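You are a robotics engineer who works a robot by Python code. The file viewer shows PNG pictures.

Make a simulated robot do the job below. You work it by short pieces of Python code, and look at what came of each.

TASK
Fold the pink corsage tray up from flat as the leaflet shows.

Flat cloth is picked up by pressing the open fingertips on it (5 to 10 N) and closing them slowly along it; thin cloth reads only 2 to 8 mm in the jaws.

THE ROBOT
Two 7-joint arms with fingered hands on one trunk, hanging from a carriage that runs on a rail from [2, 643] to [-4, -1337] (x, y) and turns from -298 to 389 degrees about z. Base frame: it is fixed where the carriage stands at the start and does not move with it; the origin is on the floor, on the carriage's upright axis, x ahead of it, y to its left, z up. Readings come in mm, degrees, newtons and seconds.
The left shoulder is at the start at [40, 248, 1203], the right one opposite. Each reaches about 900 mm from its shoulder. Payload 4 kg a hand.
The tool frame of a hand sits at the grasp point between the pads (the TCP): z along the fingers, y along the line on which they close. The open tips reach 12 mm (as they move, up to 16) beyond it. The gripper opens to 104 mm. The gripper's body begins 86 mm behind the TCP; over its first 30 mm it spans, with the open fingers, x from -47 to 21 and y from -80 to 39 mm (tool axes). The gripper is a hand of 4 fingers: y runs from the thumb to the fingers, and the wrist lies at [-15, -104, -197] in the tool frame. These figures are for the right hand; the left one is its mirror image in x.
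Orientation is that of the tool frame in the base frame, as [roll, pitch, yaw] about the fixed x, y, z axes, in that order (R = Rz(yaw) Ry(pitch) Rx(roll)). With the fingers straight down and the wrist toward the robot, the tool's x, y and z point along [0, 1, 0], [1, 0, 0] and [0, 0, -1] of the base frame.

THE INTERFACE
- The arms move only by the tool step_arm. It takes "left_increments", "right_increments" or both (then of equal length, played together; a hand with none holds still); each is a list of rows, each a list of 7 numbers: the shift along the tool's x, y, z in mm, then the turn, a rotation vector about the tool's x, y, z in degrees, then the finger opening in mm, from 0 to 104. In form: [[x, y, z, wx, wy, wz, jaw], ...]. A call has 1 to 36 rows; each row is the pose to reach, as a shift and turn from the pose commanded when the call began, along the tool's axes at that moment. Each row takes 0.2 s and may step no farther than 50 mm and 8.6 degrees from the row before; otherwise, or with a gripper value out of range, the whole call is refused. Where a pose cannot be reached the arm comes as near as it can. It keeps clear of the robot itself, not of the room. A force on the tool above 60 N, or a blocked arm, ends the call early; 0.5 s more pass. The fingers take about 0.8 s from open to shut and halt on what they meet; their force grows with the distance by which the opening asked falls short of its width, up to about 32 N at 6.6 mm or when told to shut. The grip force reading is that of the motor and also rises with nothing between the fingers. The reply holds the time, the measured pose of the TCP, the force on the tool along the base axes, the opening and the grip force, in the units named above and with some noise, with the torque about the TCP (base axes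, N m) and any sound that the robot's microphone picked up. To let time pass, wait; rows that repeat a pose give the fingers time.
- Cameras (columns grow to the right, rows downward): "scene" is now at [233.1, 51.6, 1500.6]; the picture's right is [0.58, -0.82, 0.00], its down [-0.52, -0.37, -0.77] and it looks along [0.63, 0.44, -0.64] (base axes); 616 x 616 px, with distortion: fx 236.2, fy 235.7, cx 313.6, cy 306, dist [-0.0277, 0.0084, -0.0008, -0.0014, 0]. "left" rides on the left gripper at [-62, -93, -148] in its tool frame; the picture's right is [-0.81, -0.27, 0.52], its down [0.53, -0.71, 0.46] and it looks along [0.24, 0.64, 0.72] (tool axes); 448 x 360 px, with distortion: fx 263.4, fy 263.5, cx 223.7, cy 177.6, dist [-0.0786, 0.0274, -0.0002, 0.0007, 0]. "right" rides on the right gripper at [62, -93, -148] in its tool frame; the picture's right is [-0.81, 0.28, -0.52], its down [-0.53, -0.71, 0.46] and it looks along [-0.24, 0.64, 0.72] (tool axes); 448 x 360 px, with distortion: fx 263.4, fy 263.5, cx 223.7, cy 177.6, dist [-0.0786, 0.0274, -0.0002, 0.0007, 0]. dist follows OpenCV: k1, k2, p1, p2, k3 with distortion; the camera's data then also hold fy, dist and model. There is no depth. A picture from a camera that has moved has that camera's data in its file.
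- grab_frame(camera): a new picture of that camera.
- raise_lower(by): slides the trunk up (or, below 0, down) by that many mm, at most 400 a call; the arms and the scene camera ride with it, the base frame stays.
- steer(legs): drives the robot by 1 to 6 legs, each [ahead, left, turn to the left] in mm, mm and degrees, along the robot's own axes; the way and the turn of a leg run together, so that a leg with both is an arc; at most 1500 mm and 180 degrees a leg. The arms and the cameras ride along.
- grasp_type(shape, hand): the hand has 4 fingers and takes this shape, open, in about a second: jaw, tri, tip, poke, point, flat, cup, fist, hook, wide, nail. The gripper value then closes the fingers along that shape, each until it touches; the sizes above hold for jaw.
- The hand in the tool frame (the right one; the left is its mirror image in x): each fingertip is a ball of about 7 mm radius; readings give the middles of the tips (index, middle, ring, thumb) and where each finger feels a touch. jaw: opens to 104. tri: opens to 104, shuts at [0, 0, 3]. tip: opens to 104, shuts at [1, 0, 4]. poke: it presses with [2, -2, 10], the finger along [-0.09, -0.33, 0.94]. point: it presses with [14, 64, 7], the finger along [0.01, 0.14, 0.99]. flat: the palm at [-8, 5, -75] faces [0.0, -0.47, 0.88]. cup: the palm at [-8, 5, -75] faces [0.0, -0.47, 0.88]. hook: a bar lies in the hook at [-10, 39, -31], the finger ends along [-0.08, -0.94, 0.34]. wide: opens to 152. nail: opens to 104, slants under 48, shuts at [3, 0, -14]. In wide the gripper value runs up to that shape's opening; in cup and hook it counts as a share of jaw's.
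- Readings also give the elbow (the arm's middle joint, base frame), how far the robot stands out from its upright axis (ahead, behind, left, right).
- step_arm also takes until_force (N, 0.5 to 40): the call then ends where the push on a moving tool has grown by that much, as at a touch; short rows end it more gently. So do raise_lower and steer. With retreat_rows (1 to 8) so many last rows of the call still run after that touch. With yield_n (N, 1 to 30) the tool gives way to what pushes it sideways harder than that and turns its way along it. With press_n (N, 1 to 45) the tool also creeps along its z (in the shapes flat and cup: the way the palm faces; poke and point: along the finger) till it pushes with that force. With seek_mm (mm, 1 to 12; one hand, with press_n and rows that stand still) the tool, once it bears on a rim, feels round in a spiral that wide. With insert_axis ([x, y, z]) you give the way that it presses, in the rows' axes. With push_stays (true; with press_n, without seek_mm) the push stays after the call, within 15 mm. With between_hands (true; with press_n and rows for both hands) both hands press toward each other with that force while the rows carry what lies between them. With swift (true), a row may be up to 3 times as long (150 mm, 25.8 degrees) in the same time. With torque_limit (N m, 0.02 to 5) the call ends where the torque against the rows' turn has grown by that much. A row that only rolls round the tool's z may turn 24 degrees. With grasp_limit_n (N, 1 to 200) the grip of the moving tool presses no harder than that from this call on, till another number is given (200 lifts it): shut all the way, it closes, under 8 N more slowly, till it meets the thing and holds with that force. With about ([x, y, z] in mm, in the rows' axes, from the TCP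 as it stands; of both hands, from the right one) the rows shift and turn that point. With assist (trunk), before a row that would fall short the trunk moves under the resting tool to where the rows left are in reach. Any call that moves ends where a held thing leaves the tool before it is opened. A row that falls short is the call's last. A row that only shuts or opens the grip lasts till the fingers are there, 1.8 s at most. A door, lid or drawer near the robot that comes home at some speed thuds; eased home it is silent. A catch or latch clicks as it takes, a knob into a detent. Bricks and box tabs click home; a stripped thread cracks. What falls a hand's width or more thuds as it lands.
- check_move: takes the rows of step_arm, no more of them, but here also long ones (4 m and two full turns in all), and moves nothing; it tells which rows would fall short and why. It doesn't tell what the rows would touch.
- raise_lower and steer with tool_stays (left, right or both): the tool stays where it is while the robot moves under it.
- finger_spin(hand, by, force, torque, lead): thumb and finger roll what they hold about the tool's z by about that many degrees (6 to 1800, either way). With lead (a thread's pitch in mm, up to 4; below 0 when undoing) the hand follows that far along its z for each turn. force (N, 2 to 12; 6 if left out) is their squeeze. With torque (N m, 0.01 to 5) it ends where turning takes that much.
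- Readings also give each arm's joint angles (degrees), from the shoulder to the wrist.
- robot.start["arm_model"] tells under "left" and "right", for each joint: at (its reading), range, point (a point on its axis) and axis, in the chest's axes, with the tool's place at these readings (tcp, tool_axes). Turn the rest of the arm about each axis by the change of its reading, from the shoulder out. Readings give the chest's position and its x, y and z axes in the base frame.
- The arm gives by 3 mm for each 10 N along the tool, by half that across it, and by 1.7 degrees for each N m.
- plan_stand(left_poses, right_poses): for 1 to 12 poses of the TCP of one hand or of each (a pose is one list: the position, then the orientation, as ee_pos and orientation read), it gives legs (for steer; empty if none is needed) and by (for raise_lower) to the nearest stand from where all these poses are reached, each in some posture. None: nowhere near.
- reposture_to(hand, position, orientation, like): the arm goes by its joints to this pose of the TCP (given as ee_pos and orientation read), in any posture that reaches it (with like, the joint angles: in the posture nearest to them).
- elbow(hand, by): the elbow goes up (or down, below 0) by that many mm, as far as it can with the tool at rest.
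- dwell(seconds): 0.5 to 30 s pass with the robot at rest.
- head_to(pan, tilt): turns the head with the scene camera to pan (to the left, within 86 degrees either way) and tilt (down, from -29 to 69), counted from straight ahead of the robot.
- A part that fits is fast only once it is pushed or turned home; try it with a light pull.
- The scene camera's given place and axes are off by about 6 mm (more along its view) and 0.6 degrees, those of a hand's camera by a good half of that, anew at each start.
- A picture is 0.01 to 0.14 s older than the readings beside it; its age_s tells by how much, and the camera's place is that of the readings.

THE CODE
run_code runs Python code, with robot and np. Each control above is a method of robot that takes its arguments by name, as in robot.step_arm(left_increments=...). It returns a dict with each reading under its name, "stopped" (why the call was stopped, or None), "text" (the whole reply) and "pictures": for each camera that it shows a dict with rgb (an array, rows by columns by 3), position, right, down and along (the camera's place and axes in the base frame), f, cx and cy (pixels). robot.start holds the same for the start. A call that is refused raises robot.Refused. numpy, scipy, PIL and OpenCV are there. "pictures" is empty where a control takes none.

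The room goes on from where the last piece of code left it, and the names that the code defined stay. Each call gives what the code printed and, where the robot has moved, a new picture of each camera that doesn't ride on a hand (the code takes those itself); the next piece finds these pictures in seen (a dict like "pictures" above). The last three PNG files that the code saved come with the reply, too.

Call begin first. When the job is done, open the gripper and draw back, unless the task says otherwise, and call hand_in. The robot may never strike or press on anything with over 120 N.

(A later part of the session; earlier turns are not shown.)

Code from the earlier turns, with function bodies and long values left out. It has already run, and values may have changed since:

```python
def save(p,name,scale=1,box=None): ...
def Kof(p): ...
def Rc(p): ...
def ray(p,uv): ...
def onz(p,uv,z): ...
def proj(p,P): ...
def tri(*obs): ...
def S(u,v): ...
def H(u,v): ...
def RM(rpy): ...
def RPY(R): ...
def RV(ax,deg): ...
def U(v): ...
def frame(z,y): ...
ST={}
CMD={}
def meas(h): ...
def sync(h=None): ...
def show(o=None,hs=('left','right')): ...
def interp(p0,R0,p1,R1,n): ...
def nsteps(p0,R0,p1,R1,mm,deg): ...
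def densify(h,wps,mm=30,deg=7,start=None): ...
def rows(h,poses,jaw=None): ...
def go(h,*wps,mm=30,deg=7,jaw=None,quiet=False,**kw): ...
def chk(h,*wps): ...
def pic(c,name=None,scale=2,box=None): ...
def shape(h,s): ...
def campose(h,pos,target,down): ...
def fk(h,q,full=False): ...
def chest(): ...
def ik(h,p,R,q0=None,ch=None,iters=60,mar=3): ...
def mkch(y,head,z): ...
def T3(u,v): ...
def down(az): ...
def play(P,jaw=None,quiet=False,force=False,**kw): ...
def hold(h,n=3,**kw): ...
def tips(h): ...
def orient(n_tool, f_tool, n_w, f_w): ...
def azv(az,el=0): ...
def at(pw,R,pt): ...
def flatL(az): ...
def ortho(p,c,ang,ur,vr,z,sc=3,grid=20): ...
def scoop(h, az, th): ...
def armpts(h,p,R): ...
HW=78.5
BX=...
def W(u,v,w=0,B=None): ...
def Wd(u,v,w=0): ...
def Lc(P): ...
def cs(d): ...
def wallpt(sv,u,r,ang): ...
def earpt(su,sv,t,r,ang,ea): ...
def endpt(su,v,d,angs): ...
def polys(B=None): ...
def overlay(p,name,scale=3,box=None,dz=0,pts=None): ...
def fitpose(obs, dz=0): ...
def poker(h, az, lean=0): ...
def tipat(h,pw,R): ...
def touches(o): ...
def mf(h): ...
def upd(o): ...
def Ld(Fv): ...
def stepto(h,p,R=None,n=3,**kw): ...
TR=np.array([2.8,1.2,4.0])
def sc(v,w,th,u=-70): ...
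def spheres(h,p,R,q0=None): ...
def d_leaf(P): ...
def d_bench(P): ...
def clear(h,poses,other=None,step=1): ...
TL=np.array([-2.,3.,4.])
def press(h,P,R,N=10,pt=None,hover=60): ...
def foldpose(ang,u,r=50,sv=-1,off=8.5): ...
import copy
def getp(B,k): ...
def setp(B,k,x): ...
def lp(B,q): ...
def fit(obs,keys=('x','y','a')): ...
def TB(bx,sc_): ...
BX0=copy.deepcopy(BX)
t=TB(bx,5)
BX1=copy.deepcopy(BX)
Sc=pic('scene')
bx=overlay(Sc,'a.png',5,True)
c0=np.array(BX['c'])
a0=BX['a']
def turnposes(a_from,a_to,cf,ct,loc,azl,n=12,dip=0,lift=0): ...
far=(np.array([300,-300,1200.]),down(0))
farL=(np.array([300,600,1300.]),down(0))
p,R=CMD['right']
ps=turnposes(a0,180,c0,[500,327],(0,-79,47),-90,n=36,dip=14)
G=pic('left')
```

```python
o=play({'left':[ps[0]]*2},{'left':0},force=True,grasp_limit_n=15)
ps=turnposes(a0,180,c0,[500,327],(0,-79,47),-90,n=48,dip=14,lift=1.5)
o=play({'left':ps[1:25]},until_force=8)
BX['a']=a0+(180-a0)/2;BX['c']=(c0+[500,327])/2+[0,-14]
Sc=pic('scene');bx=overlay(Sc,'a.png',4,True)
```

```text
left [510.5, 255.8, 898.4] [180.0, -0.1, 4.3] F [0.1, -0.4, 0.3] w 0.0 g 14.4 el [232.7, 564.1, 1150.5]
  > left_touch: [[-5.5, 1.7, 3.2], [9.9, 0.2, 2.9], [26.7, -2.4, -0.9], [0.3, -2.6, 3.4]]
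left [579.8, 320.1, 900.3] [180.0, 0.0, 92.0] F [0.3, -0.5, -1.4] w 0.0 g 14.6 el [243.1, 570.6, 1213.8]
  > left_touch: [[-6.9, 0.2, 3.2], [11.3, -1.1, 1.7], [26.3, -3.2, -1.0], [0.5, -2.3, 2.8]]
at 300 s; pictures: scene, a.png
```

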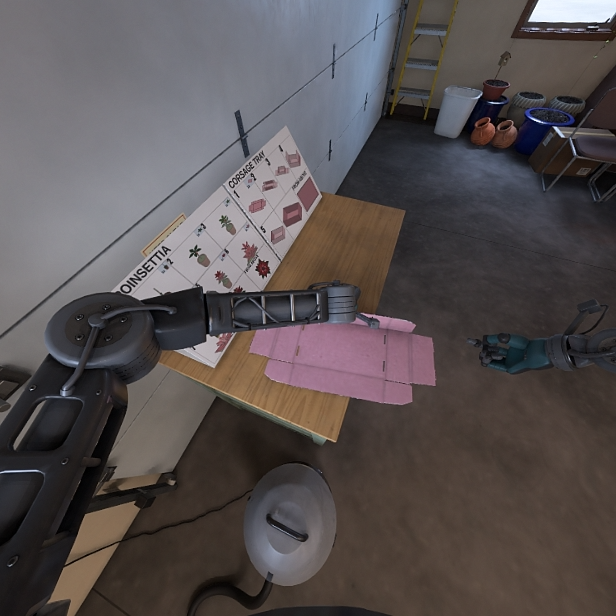

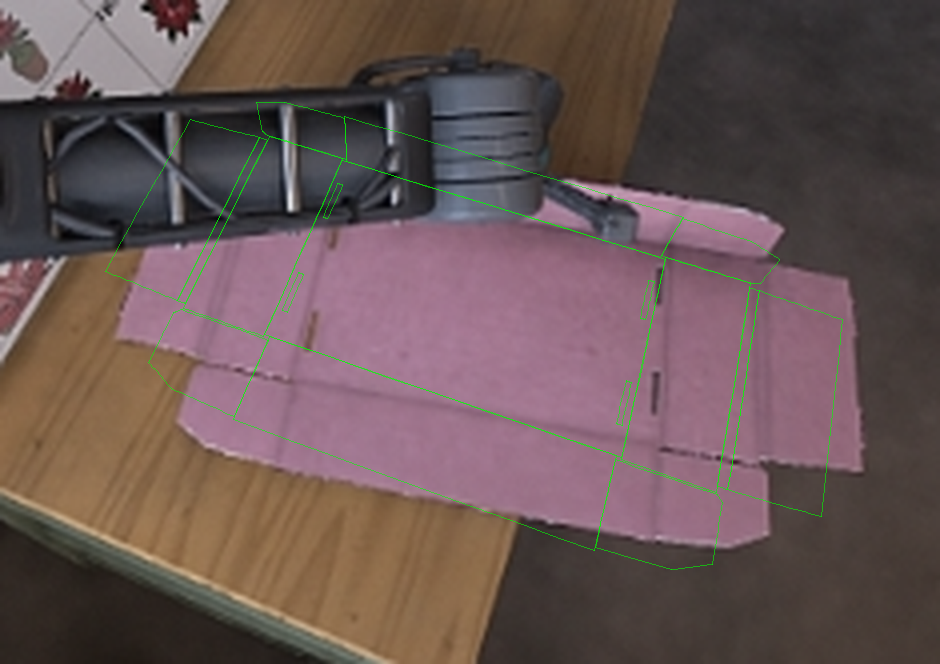

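```python
p,R=CMD['left']
tgt=np.array([500,327+79+1,p[2]])
ps2=[]
for t in np.linspace(0,1,25)[1:]:
    ang=np.radians(90*t)
    ps2.append((np.array([tgt[0]+(p[0]-tgt[0])*np.cos(ang),p[1]+(tgt[1]-p[1])*np.sin(ang),p[2]]),RV([0,0,1],80*t)@R))
o=play({'left':ps2},until_force=8)
BX['a']=180;BX['c']=np.array([500,327.])
Sc=pic('scene');bx=overlay(Sc,'a.png',4,True)
G=pic('left');overlay(G,'l.png',2,dz=2)
```

```text
left [501.0, 407.6, 901.4] [-179.9, 0.0, 172.2] F [-0.1, 0.3, -0.1] w 0.0 g 15.2 el [244.2, 560.9, 1191.5]
  > left_touch: [[-5.9, 0.9, 2.4], [11.2, -0.8, 3.2], [27.5, -2.4, -0.3], [1.0, -3.0, 2.0]]
at 305 s; pictures: scene, a.png, l.png
```

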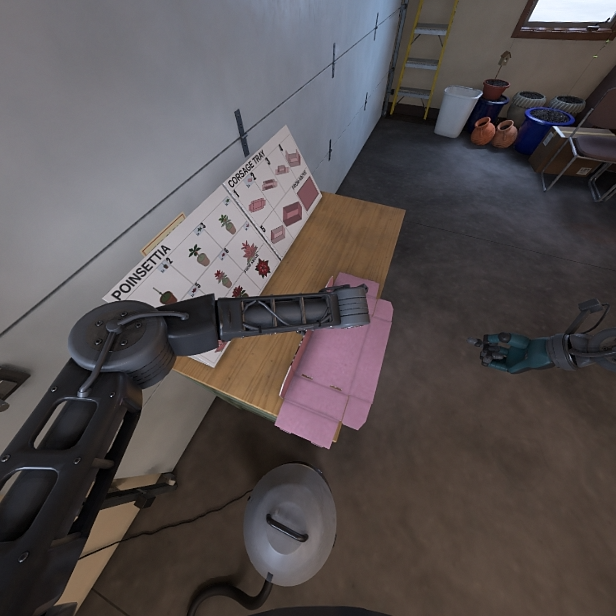

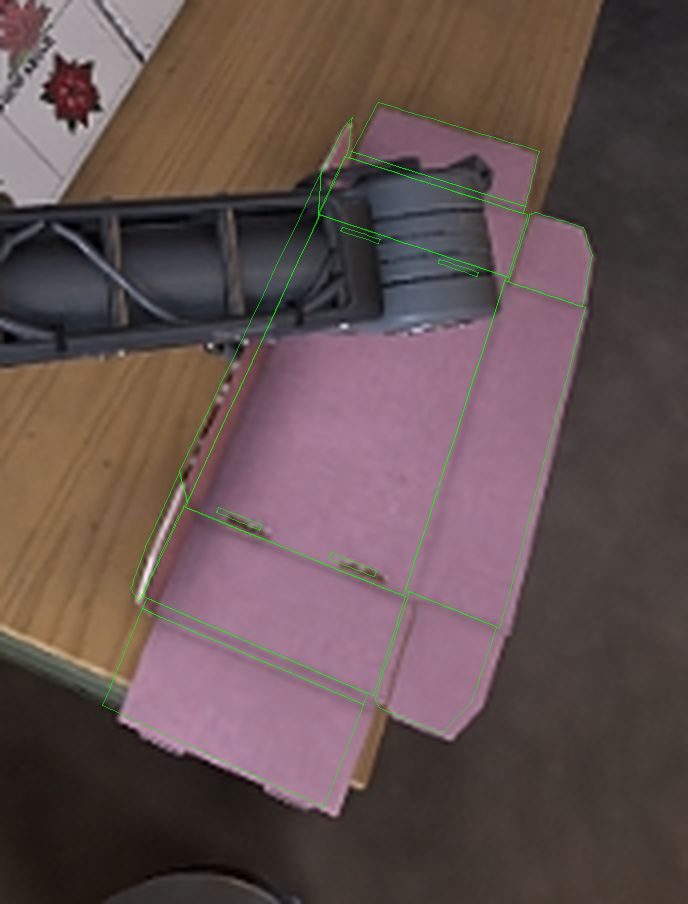

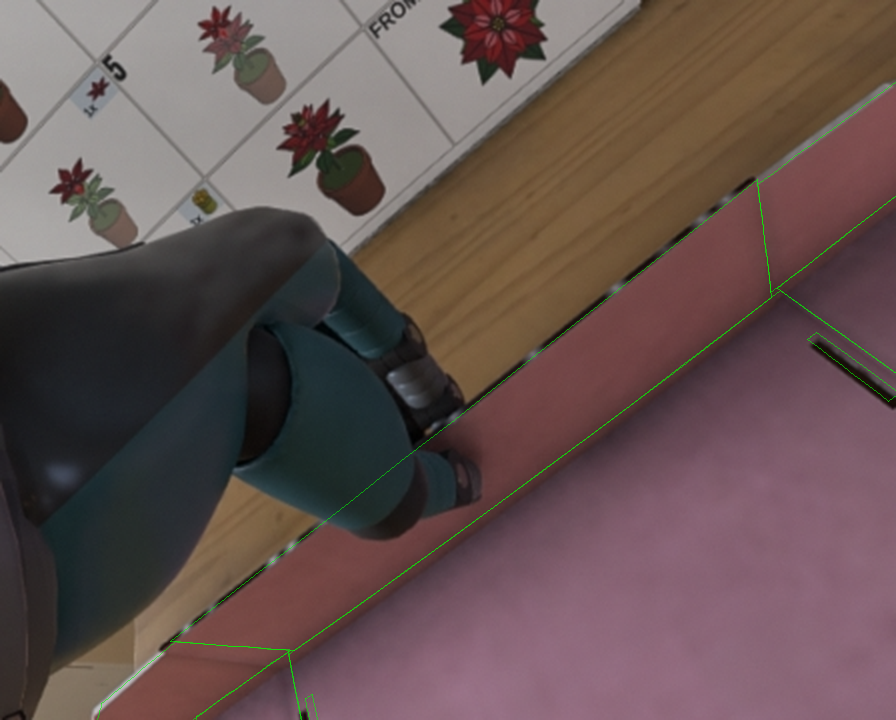

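```python
p,R=CMD['left'];o=go('left',(p+[0,0,-2],None),quiet=True)
o=play({'left':[CMD['left']]*3},{'left':[10,25,45]},force=True,quiet=True)
p,R=CMD['left'];o=go('left',(p+[0,0,80],None),quiet=True);sync()
BX['a']=0.5;BX['c']=np.array([497,325.]);BX['wall']={1:90,-1:0}
o=go('left',([520,380,1000],down(20)),quiet=True)
shape('left','poke')
o=go('left',([480,370,1010],down(-20)),quiet=True)
C1=pic('left');overlay(C1,'a.png',3,dz=2)
o=go('left',([400,400,990],poker('left',-60,-25)),quiet=True)
C2=pic('left');overlay(C2,'b.png',3,dz=2)
Sc=pic('scene');bx=overlay(Sc,'c.png',5,True);print(bx)
```

```text
left poke [[-1.5, 3.9, 3.9], [9.5, -3.3, -42.3], [25.0, -6.5, -49.8], [-10.0, 0.3, -39.1]] 0.2
(246, 246, 417, 473)
at 317 s; pictures: scene, a.png, b.png, c.png
```

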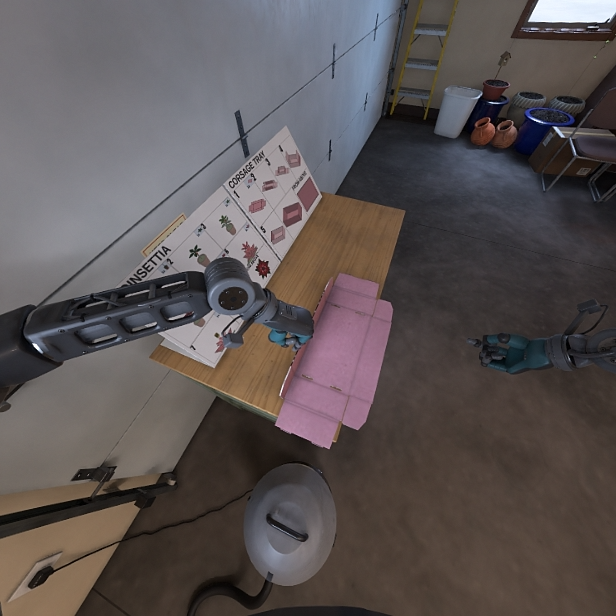

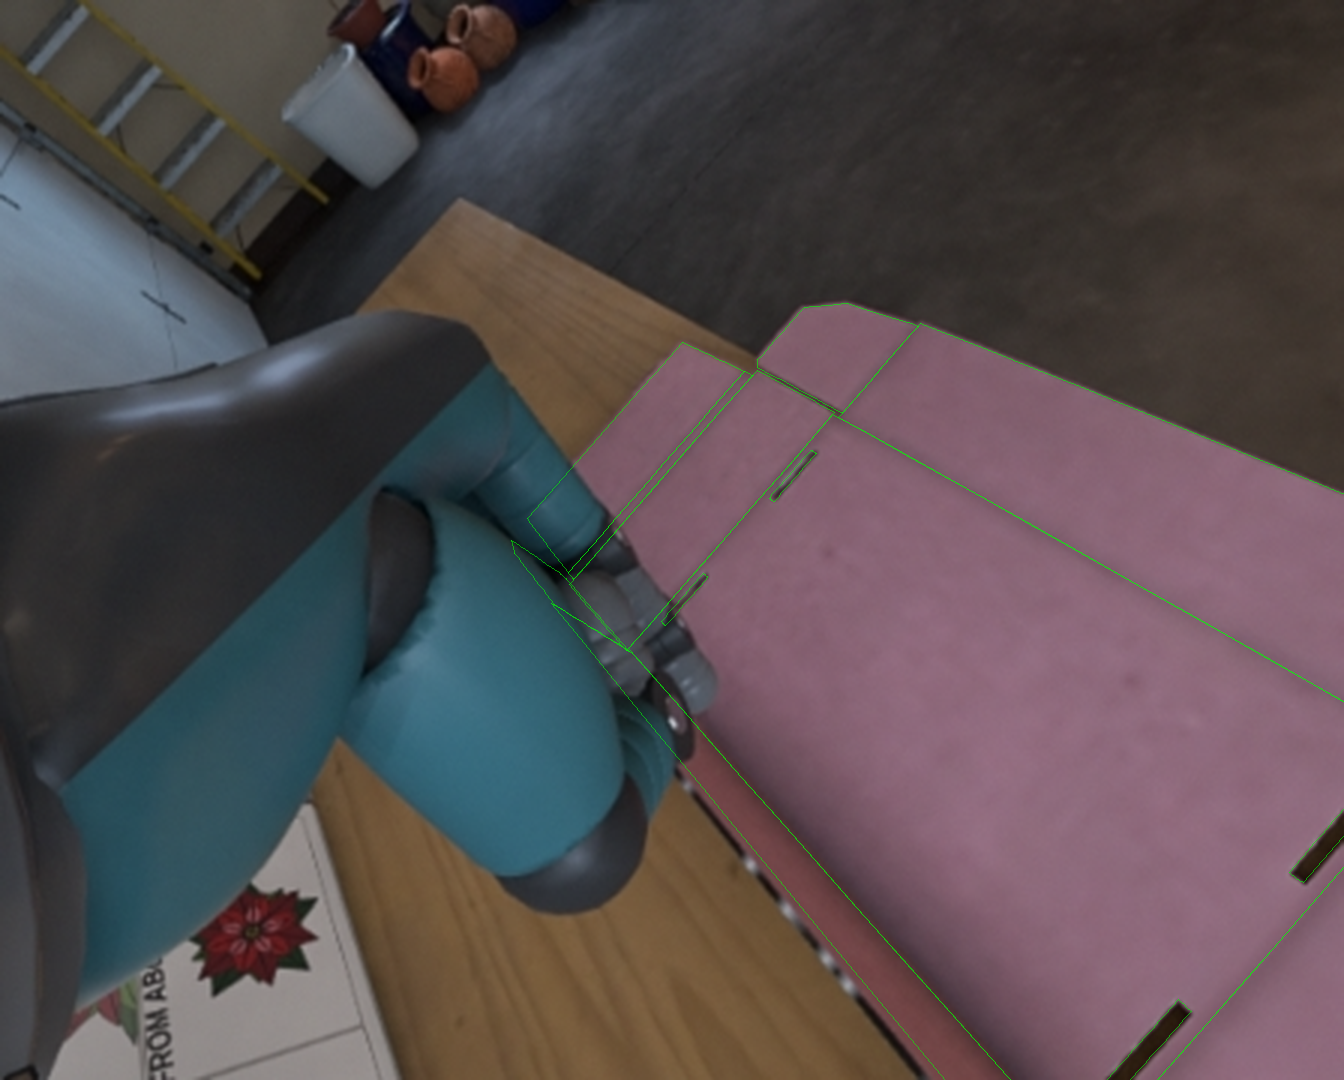

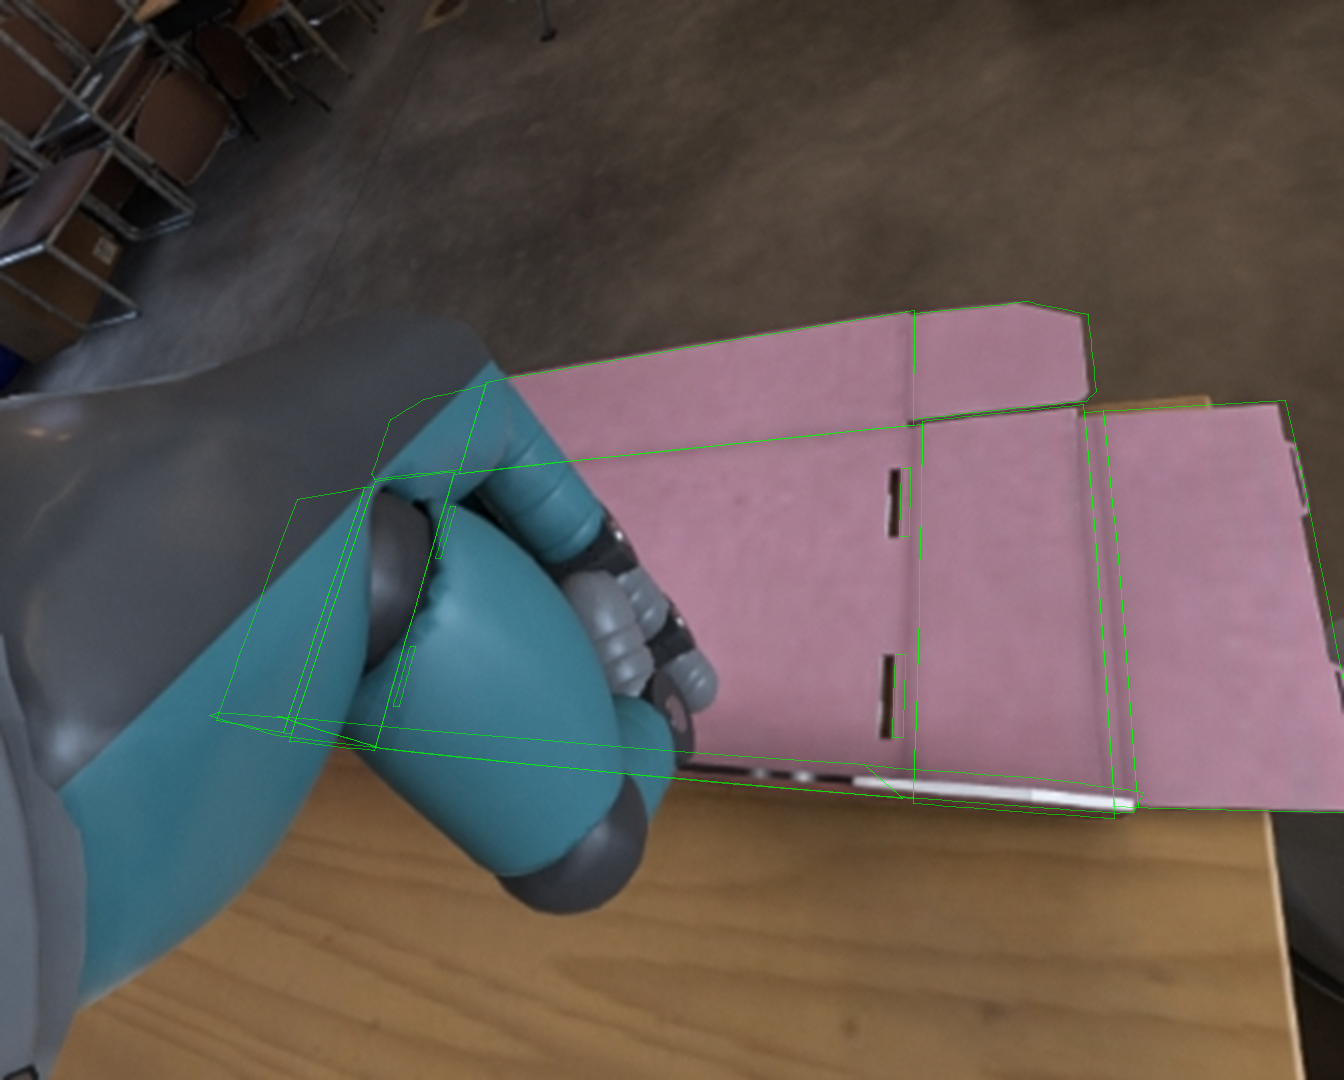

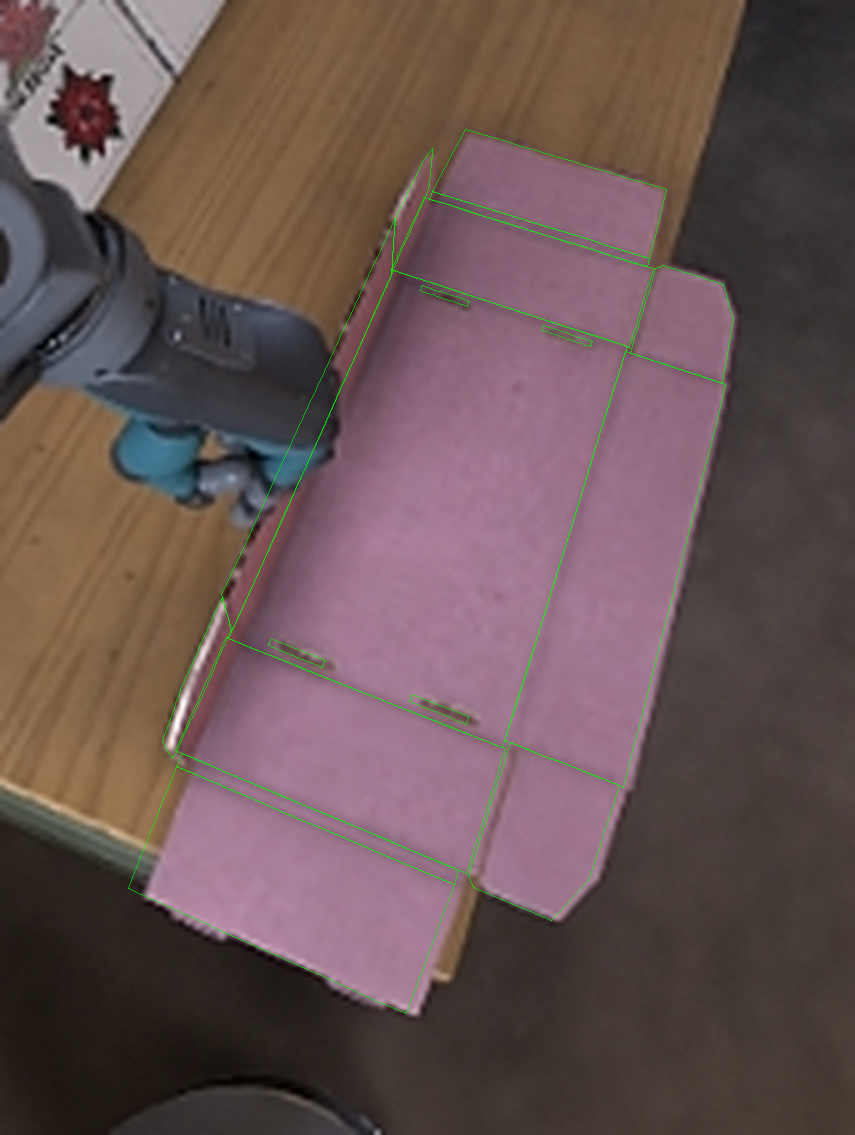

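```python
BX['c']=np.array([498,325.]);BX['wall'][1]=86
def boxpts():
    out=[]
    for pl in polys():
        c=pl.mean(0)
        for a,b in zip(pl,np.roll(pl,-1,0)):
            for t in np.linspace(0,1,max(2,int(np.linalg.norm(b-a)/8))):
                for s_ in (1,.66,.33): out.append(c+(a+(b-a)*t-c)*s_)
    return np.array(out)
def clearbox(h,poses):
    Bp=boxpts();best=(999,)
    for i,(p,R) in enumerate(poses):
        q,e,S_=spheres(h,p,R)
        for k,(P,r_,n) in enumerate(S_):
            if n=='tip' and k==len(S_)-4: continue
            d=np.linalg.norm(Bp-P,axis=1).min()-r_
            if d<best[0]: best=(round(d),n,i)
    print(h,'box clearance',best)
Rl=poker('left',-45,-2)
PL=at(W(-35,-8,8),Rl,TL)
clear('left',[PL]);clearbox('left',[PL]);clear('right',[foldpose(a,25,r=46) for a in range(-20,146,15)],PL)
press('left',W(-35,-8,0),Rl,16,TL,90);print(ST['left_fingertips'][0])
sync('right');P0=foldpose(-14,20)
go('right',(P0[0]+[0,-50,0],P0[1]),quiet=True);sync('right');go('right',P0,mm=8,until_force=3,quiet=True);sync('right')
for a in (5,15,30,45,60,75,90):
    o=stepto('right',*foldpose(a,20,r=np.interp(a,[0,45,90],[52,48,44])),n=2)
    if o['stopped'] or np.linalg.norm(mf('right'))>9: break
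BX['wall'][-1]=82
G=pic('left');overlay(G,'l.png',2,dz=2)
Sc=pic('scene');bx=overlay(Sc,'a.png',4,True)
```

```text
left {'leaf': (96, 'fore', 0), 'bench': (54, 'thumb', 0), 'wall': (152, 'upper', 0), 'arm': (299, 'palm/tip', 0), 'ik': (0, '', 0)} q [  73.   35. -102.  102.   76.  -17.    1.]
left box clearance (16, 'palm', 0)
right {'leaf': (332, 'tip', 11), 'bench': (76, 'palm', 11), 'wall': (547, 'fore', 11), 'arm': (31, 'thumb/palm', 11), 'ik': (0, '', 11)} q [  72.   28.  -85.   94. -110.  104.    4.]
left holds at [-34.3  -4.6   7.8] F [-2.2 -0.9 12. ]
[-2.3, -1.0, 3.3]
right tip [  15.9 -130.8   -5.5] F [ 0.5  0.1 -0.8] touch [array([  15.9, -129.8,    1.6])]  
right tip [  18.6 -130.3    2.1] F [-0.4  0.2 -2.7] touch [array([  18.2, -129.5,    6.8])]  
right tip [  18.2 -125.4   14.7] F [ 0.7 -2.4 -5.5] touch [array([  18. , -125.1,   18.5])]  
right tip [  17.7 -118.8   28. ] F [ 0.6 -1.8 -6.7] touch [array([  19.3, -117.5,   30.4])]  
right tip [  19.5 -110.2   43.5] F [-0.2 -2.7 -5.9] touch [array([  19.4, -106.6,   46.7])]  
right tip [  19.8 -100.    52.4] F [-0.2 -3.6 -4.1] touch [array([ 20.1, -95.2,  53.5])]  
right tip [ 21.6 -88.6  57.6] F [-0.7 -4.4 -1.6] touch [array([ 18.1, -83.3,  54.1])]
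at 336 s; pictures: scene, l.png, a.png
```

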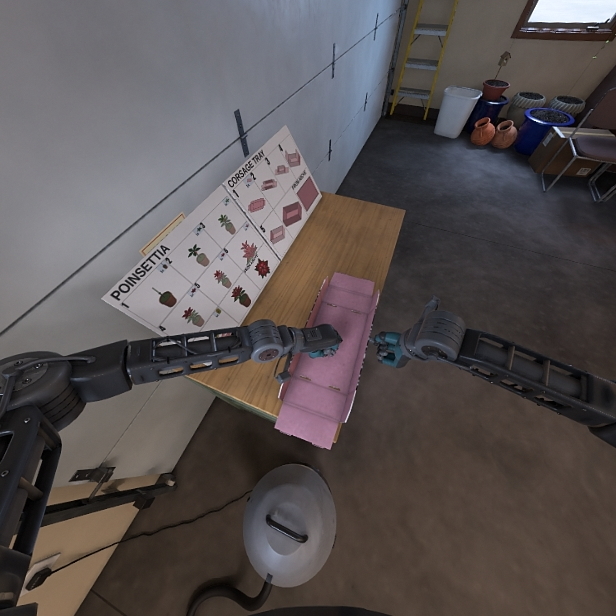

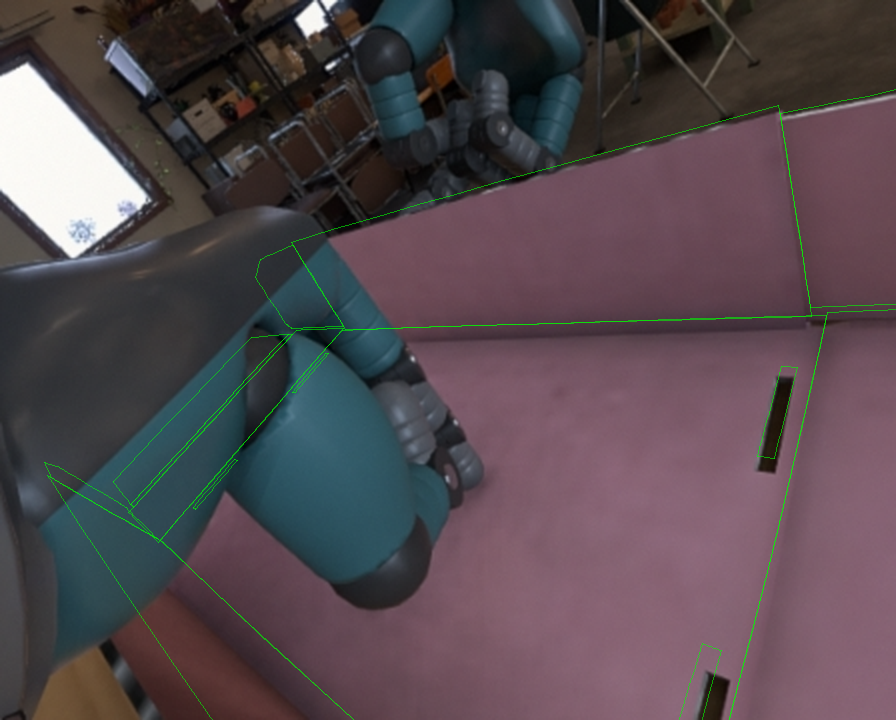

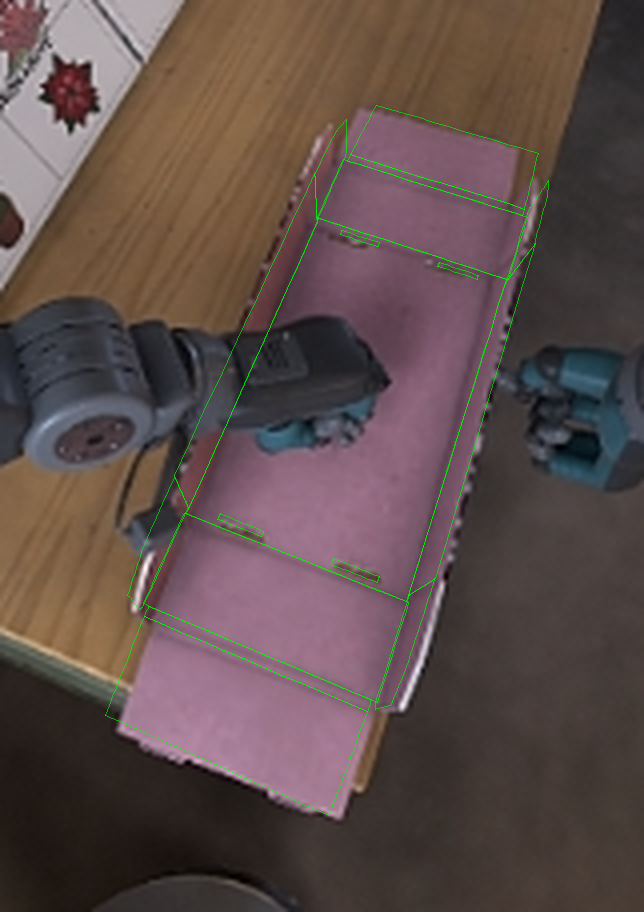

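```python
stepto('right',*foldpose(65,20,r=44),n=2);stepto('right',*foldpose(45,20,r=44),n=2)
BX['c']=np.array([498,329.5]);BX['a']=2.3
def tipang(h,sv): 
    q=Lc(tips(h)[0]);return np.degrees(np.arctan2(q[2],sv*q[1]-HW))
for a in (70,90,105,120,130,136,141):
    o=stepto('right',*foldpose(a,15,r=46),n=2 if a<135 else 4);print('   tip angle',round(tipang('right',-1),1))
    if o['stopped'] or np.linalg.norm(mf('right'))>9 or tipang('right',-1)>123: break
BX['wall'][-1]=125
G=pic('left');overlay(G,'l.png',2,dz=2)
for a in (120,100,80):
    o=stepto('right',*foldpose(a,15,r=46),n=2)
p,R=CMD['right'];stepto('right',p+Wd(0,-40,0))
BX['wall'][-1]=90
G=pic('left');overlay(G,'b.png',3,dz=2)
Sc=pic('scene');bx=overlay(Sc,'a.png',5,True);print(bx)
```

```text
right tip [  21.9 -106.4   48.7] F [ 0.1 -0.8 -1. ] touch [array([  20.8, -101.3,   53. ])]  
right tip [  17.9 -114.9   28.6] F [ 0.1 -0.3  0.1] touch None  
right tip [  13.6 -100.3   40.6] F [ 1.3 -2.3 -1.3] touch [array([ 13. , -95.8,  42.7])]  
   tip angle 61.7
right tip [ 12.1 -85.5  48.7] F [ 0.9 -5.2 -0.7] touch [array([ 13. , -80.4,  48.2])]  
   tip angle 81.8
right tip [ 12.9 -74.4  50.7] F [ 1.4 -4.6  0.2] touch [array([ 13.1, -69.2,  50.5])]  
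   tip angle 94.6
right tip [ 11.7 -63.3  47.5] F [ 0.8 -4.1  2.1] touch [array([ 11.5, -58.3,  46.6])]  
   tip angle 107.7
right tip [ 12.1 -55.8  43.1] F [-0.8 -4.3  3.3] touch [array([ 13.1, -51.5,  41.8])]  
   tip angle 117.8
right tip [ 15.4 -54.8  39.8] F [-0.2 -2.7  5. ] touch [array([ 14.2, -50.6,  37.7])]  
   tip angle 120.8
right tip [ 14.4 -51.6  37.4] F [ 0.2 -3.5  4.6] touch [array([ 15. , -47.7,  34.5])]  
   tip angle 125.7
right tip [ 12.4 -65.9  43.5] F [ 0.  -1.6  0.5] touch [array([ 12.8, -60.1,  43.9])]  
right tip [ 12.9 -79.8  47.6] F [0.3 0.2 0.3] touch None  
right tip [ 12.3 -92.3  43.6] F [-0.   0.3  0.1] touch None  
right tip [  12.1 -134.4   45.2] F [-0.  -0.1  0.1] touch None  
(246, 245, 401, 472)
at 358 s; pictures: scene, l.png, b.png, a.png
```

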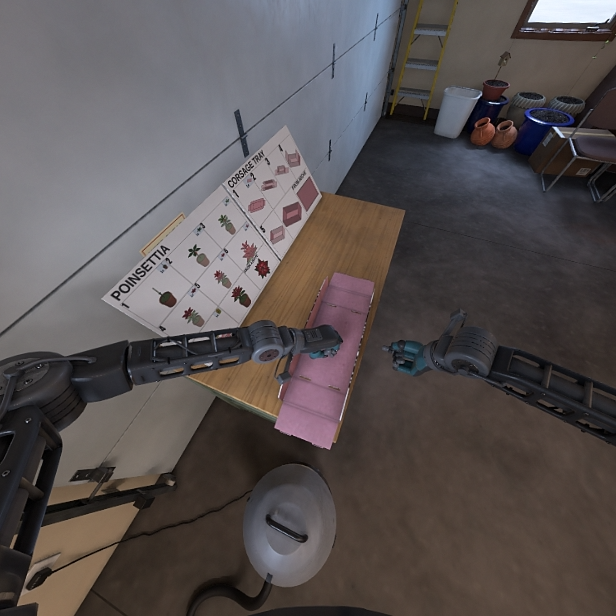

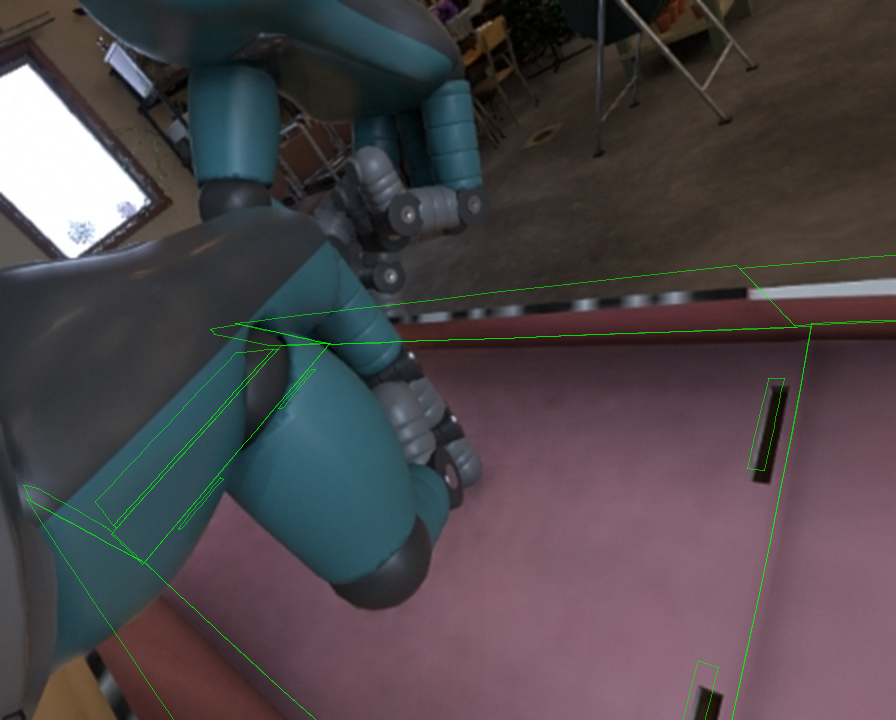

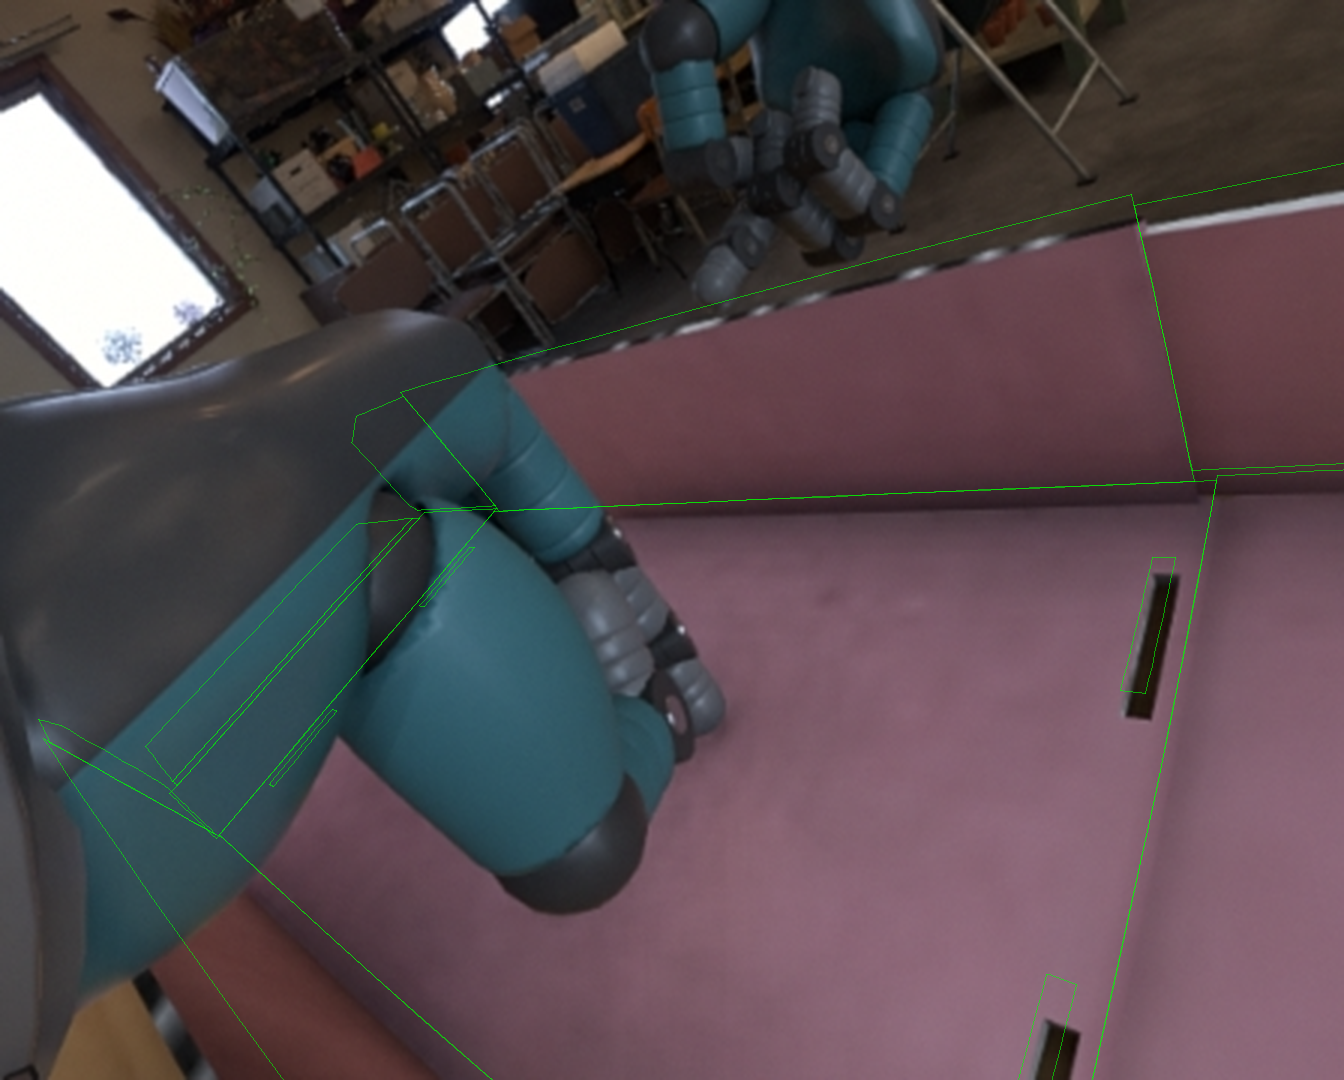

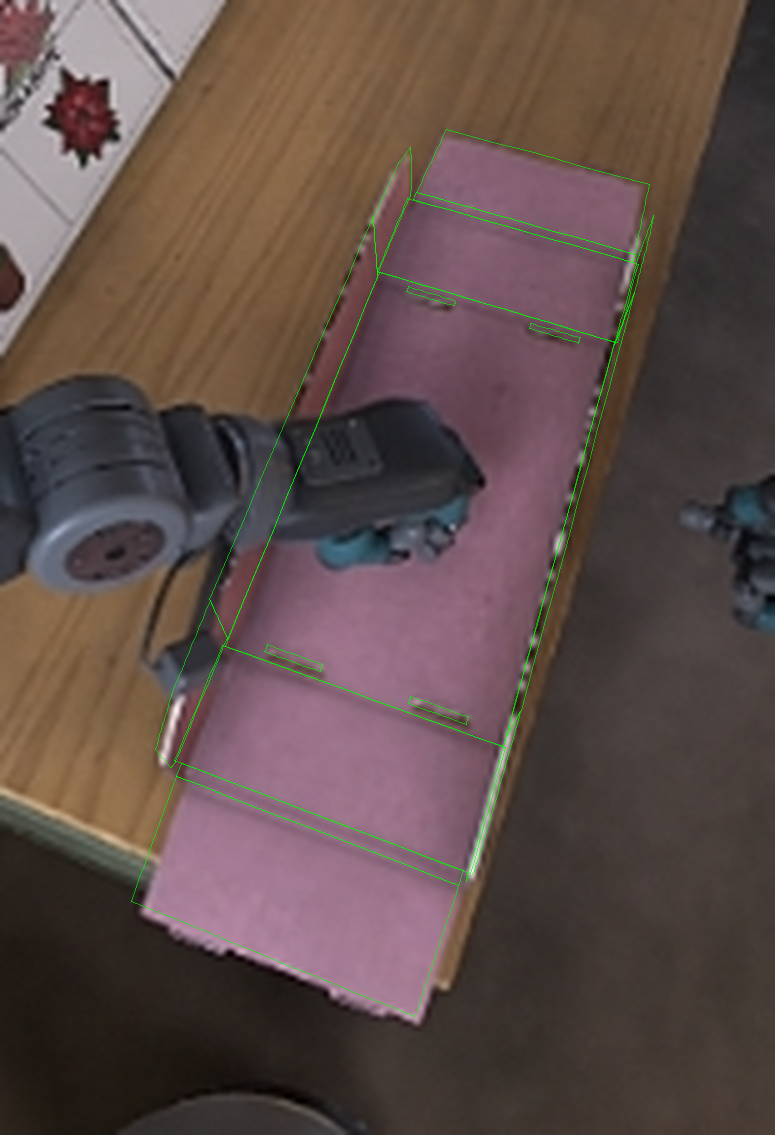

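```python
t=TB(bx,5)
BX['c']=np.array([497.5,331.]);BX['a']=2.6;BX['wall'][-1]=93
def earpose(su,sv,ea,az,t=52,w=40,off=8.5,lean=0,h='right'):
    q=earpt(su,sv,t,w,90,ea);n=earpt(su,sv,1,0,90,ea+90)-earpt(su,sv,0,0,90,ea+90)
    return at(W(*(q-off*n)),poker(h,az,lean),TR if h=='right' else TL)
for sv in(-1,1):
    ps=[earpose(1,sv,a,55,lean=-5) for a in range(-15,131,15)]
    clear('right',ps);clearbox('right',ps)
PL=at(W(-85,0,8),poker('left',-45,-5),TL);clear('left',[PL]);clearbox('left',[PL])
for sv in(-1,1):
    ps=[earpose(1,sv,a,55,lean=-5) for a in range(-15,131,15)]
    clear('right',ps,PL)
```

```text
right {'leaf': (302, 'tip', 7), 'bench': (90, 'thumb', 9), 'wall': (578, 'palm', 7), 'arm': (89, 'thumb/palm', 9), 'ik': (-5, '', 0)} q [  86.   48. -110.   99. -130.   20. -133.]
right box clearance (15, 'tip', 3)
right {'leaf': (176, 'tip', 0), 'bench': (90, 'thumb', 9), 'wall': (450, 'palm', 0), 'arm': (49, 'cam/palm', 9), 'ik': (0, '', 9)} q [  80.   39. -102.   93. -131.   25. -133.]
right box clearance (16, 'tip', 0)
left {'leaf': (108, 'fore', 0), 'bench': (57, 'thumb', 0), 'wall': (132, 'upper', 0), 'arm': (147, 'palm/tip', 0), 'ik': (0, '', 0)} q [  75.   42. -105.  112.   65.  -20.   13.]
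left box clearance (19, 'palm', 0)
right {'leaf': (302, 'tip', 7), 'bench': (90, 'thumb', 9), 'wall': (578, 'palm', 7), 'arm': (111, 'cam/palm', 9), 'ik': (-5, '', 0)} q [  86.   48. -110.   99. -130.   20. -133.]
right {'leaf': (176, 'tip', 0), 'bench': (90, 'thumb', 9), 'wall': (450, 'palm', 0), 'arm': (72, 'cam/palm', 9), 'ik': (0, '', 9)} q [  80.   39. -102.   93. -131.   25. -133.]
at 358 s; pictures: none, as the robot has not moved
```

```python
def foldear(su,sv,az,amax,h='right',lean=-5,a0=-14):
    P0=earpose(su,sv,a0,az,lean=lean,h=h)
    sync(h);go(h,(P0[0]+[0,0,65],P0[1]),quiet=True);sync(h)
    o=go(h,P0,mm=8,until_force=2.5,quiet=True)
    if o['stopped']: show(o);return
    for a in list(range(20,int(amax)-10,25))+[amax]:
        ps=[earpose(su,sv,x,az,lean=lean,h=h) for x in np.linspace(a0,a,5)[1:]];a0=a
        play({h:ps[:-1]},quiet=True,force=True)
        o=stepto(h,*ps[-1],n=2 if a<amax else 4)
        if o['stopped'] or np.linalg.norm(mf(h))>6: break
    play({h:[earpose(su,sv,x,az,lean=lean,h=h) for x in np.linspace(a,65,9)[1:]]},quiet=True,force=True)
    p,R=CMD[h];go(h,(p+[0,0,65],None),quiet=True)
sync('right');p,R=CMD['right'];go('right',(p+[30,-20,70],None),quiet=True)
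foldear(1,-1,55,122)
BX['ear'][1,-1]=85
Sc=pic('scene');bx=overlay(Sc,'a.png',5,True);print(bx)
G=pic('right');overlay(G,'r.png',2)
```

```text
right hand would fall short: row 1, 2, 3, 4, 5, 6, 7, 8, 9 (row 1: joint 7 at its end (1 is at the shoulder); short by 8.0 mm and 1.0 degrees; another posture of the arm reaches the last pose; with assist the robot looks for a place from which the rows are in reach)
right fingertips at the last pose, as now bent (base frame): [[679.0, 240.0, 892.0], [683.0, 217.0, 937.0], [694.0, 204.0, 943.0], [671.0, 227.0, 933.0]]
Traceback (most recent call last):
  File "code54", line 15, in <module>
    foldear(1,-1,55,122)
    ~~~~~~~^^^^^^^^^^^^^
  File "code54", line 5, in foldear
    o=go(h,P0,mm=8,until_force=2.5,quiet=True)
  File "code13", line 13, in play
    if 'fall short' in t: print(t);raise RuntimeError('would fall short')
                                   ^^^^^^^^^^^^^^^^^^^^^^^^^^^^^^^^^^^^^^
RuntimeError: would fall short
at 365 s; pictures: scene
```

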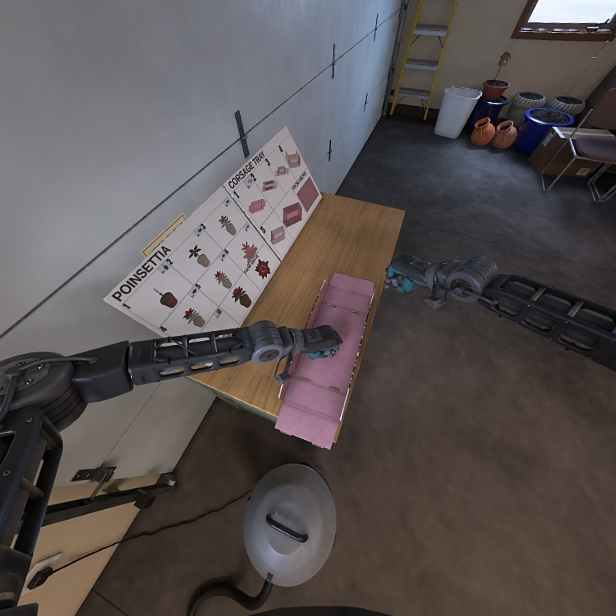

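```python
print(ST['right_joint angles'])
sync('right');p,R=CMD['right']
go('right',([620,20,1000],R),quiet=True,force=True);sync('right')
Rr=poker('right',55,-5)
q,e,pts=ik('right',[600,20,1000],Rr,[70,50,-90,100,60,-30,30]);print(q,e,pts[3])
def repost(h,p,R,q):
    o=upd(robot.reposture_to(hand=h,position=[float(x) for x in p],orientation=[float(x) for x in RPY(R)],like=[float(x) for x in q]));sync(h);show(o,[h]);print(ST[h+'_joint angles'])
repost('right',[600,20,1000],Rr,q)
```

```text
[89.0, 55.9, -103.9, 93.6, -92.1, 23.6, -172.6]
!! off right [ -56.3 -216.    38.4]
[ 78.1  93.7 -89.1 112.4 115.3 -33.2 -30.4] 0.0679033579188777 [ 261.  -324.9 1228.1]
right [600.8, 21.1, 998.5] [165.7, -5.5, 146.5] F [0.2, 0.4, 0.2] w 0.0 g 0.1 el [259.6, -326.4, 1219.2]
  > left_touch: [[-4.6, -6.9, 7.3], -, -, -]
[84.6, 93.9, -94.2, 112.7, 114.8, -34.5, -29.6]
at 372 s; pictures: scene
```

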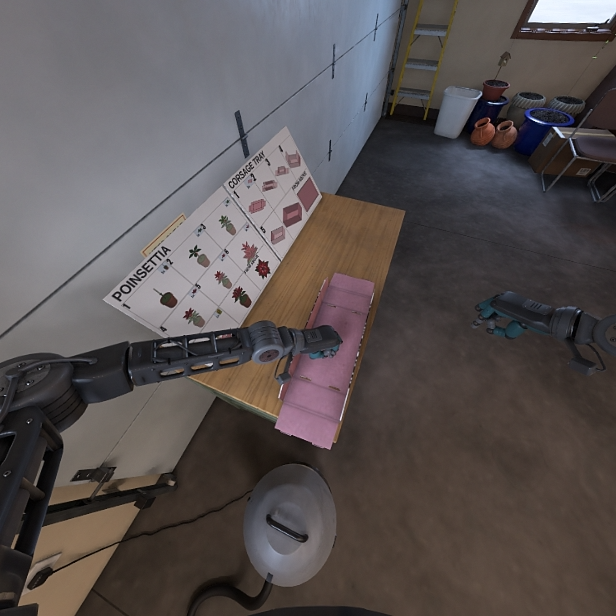

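```python
_play2=play
def play(P,jaw=None,quiet=False,force=False,**kw):
    o=_play2(P,jaw,quiet,force,**kw)
    if 'out of reach' in o['text']:
        print([ln for ln in o['text'].split('\n') if 'out of reach' in ln]);raise RuntimeError('fell short')
    return o
foldear(1,-1,55,122)
print(ST['right_joint angles'])
BX['ear'][1,-1]=85
Sc=pic('scene');bx=overlay(Sc,'a.png',5,True);print(bx)
G=pic('right');overlay(G,'r.png',2)
```

```text
right tip [176.8 -72.   36.1] F [ 0.2 -0.6 -0.2] touch [array([176.5, -63.7,  55.4])]  
right tip [169.4 -49.9  38.2] F [ 1.1 -1.3 -0.3] touch [array([166.1, -43.8,  57.3])]  
right tip [152.3 -34.1  37. ] F [ 2.3 -0.6 -0.1] touch [array([146.7, -30.6,  55.6])]  
right tip [136.2 -27.5  38.9] F [10.5 -2.2  1.3] touch [array([129.9, -24.4,  56.7]), array([111.7, -56.6,  62.9])]  
[84.9, 48.4, -98.4, 92.3, 75.2, -27.1, 19.8]
(247, 244, 400, 472)
at 393 s; pictures: scene, a.png, r.png
```

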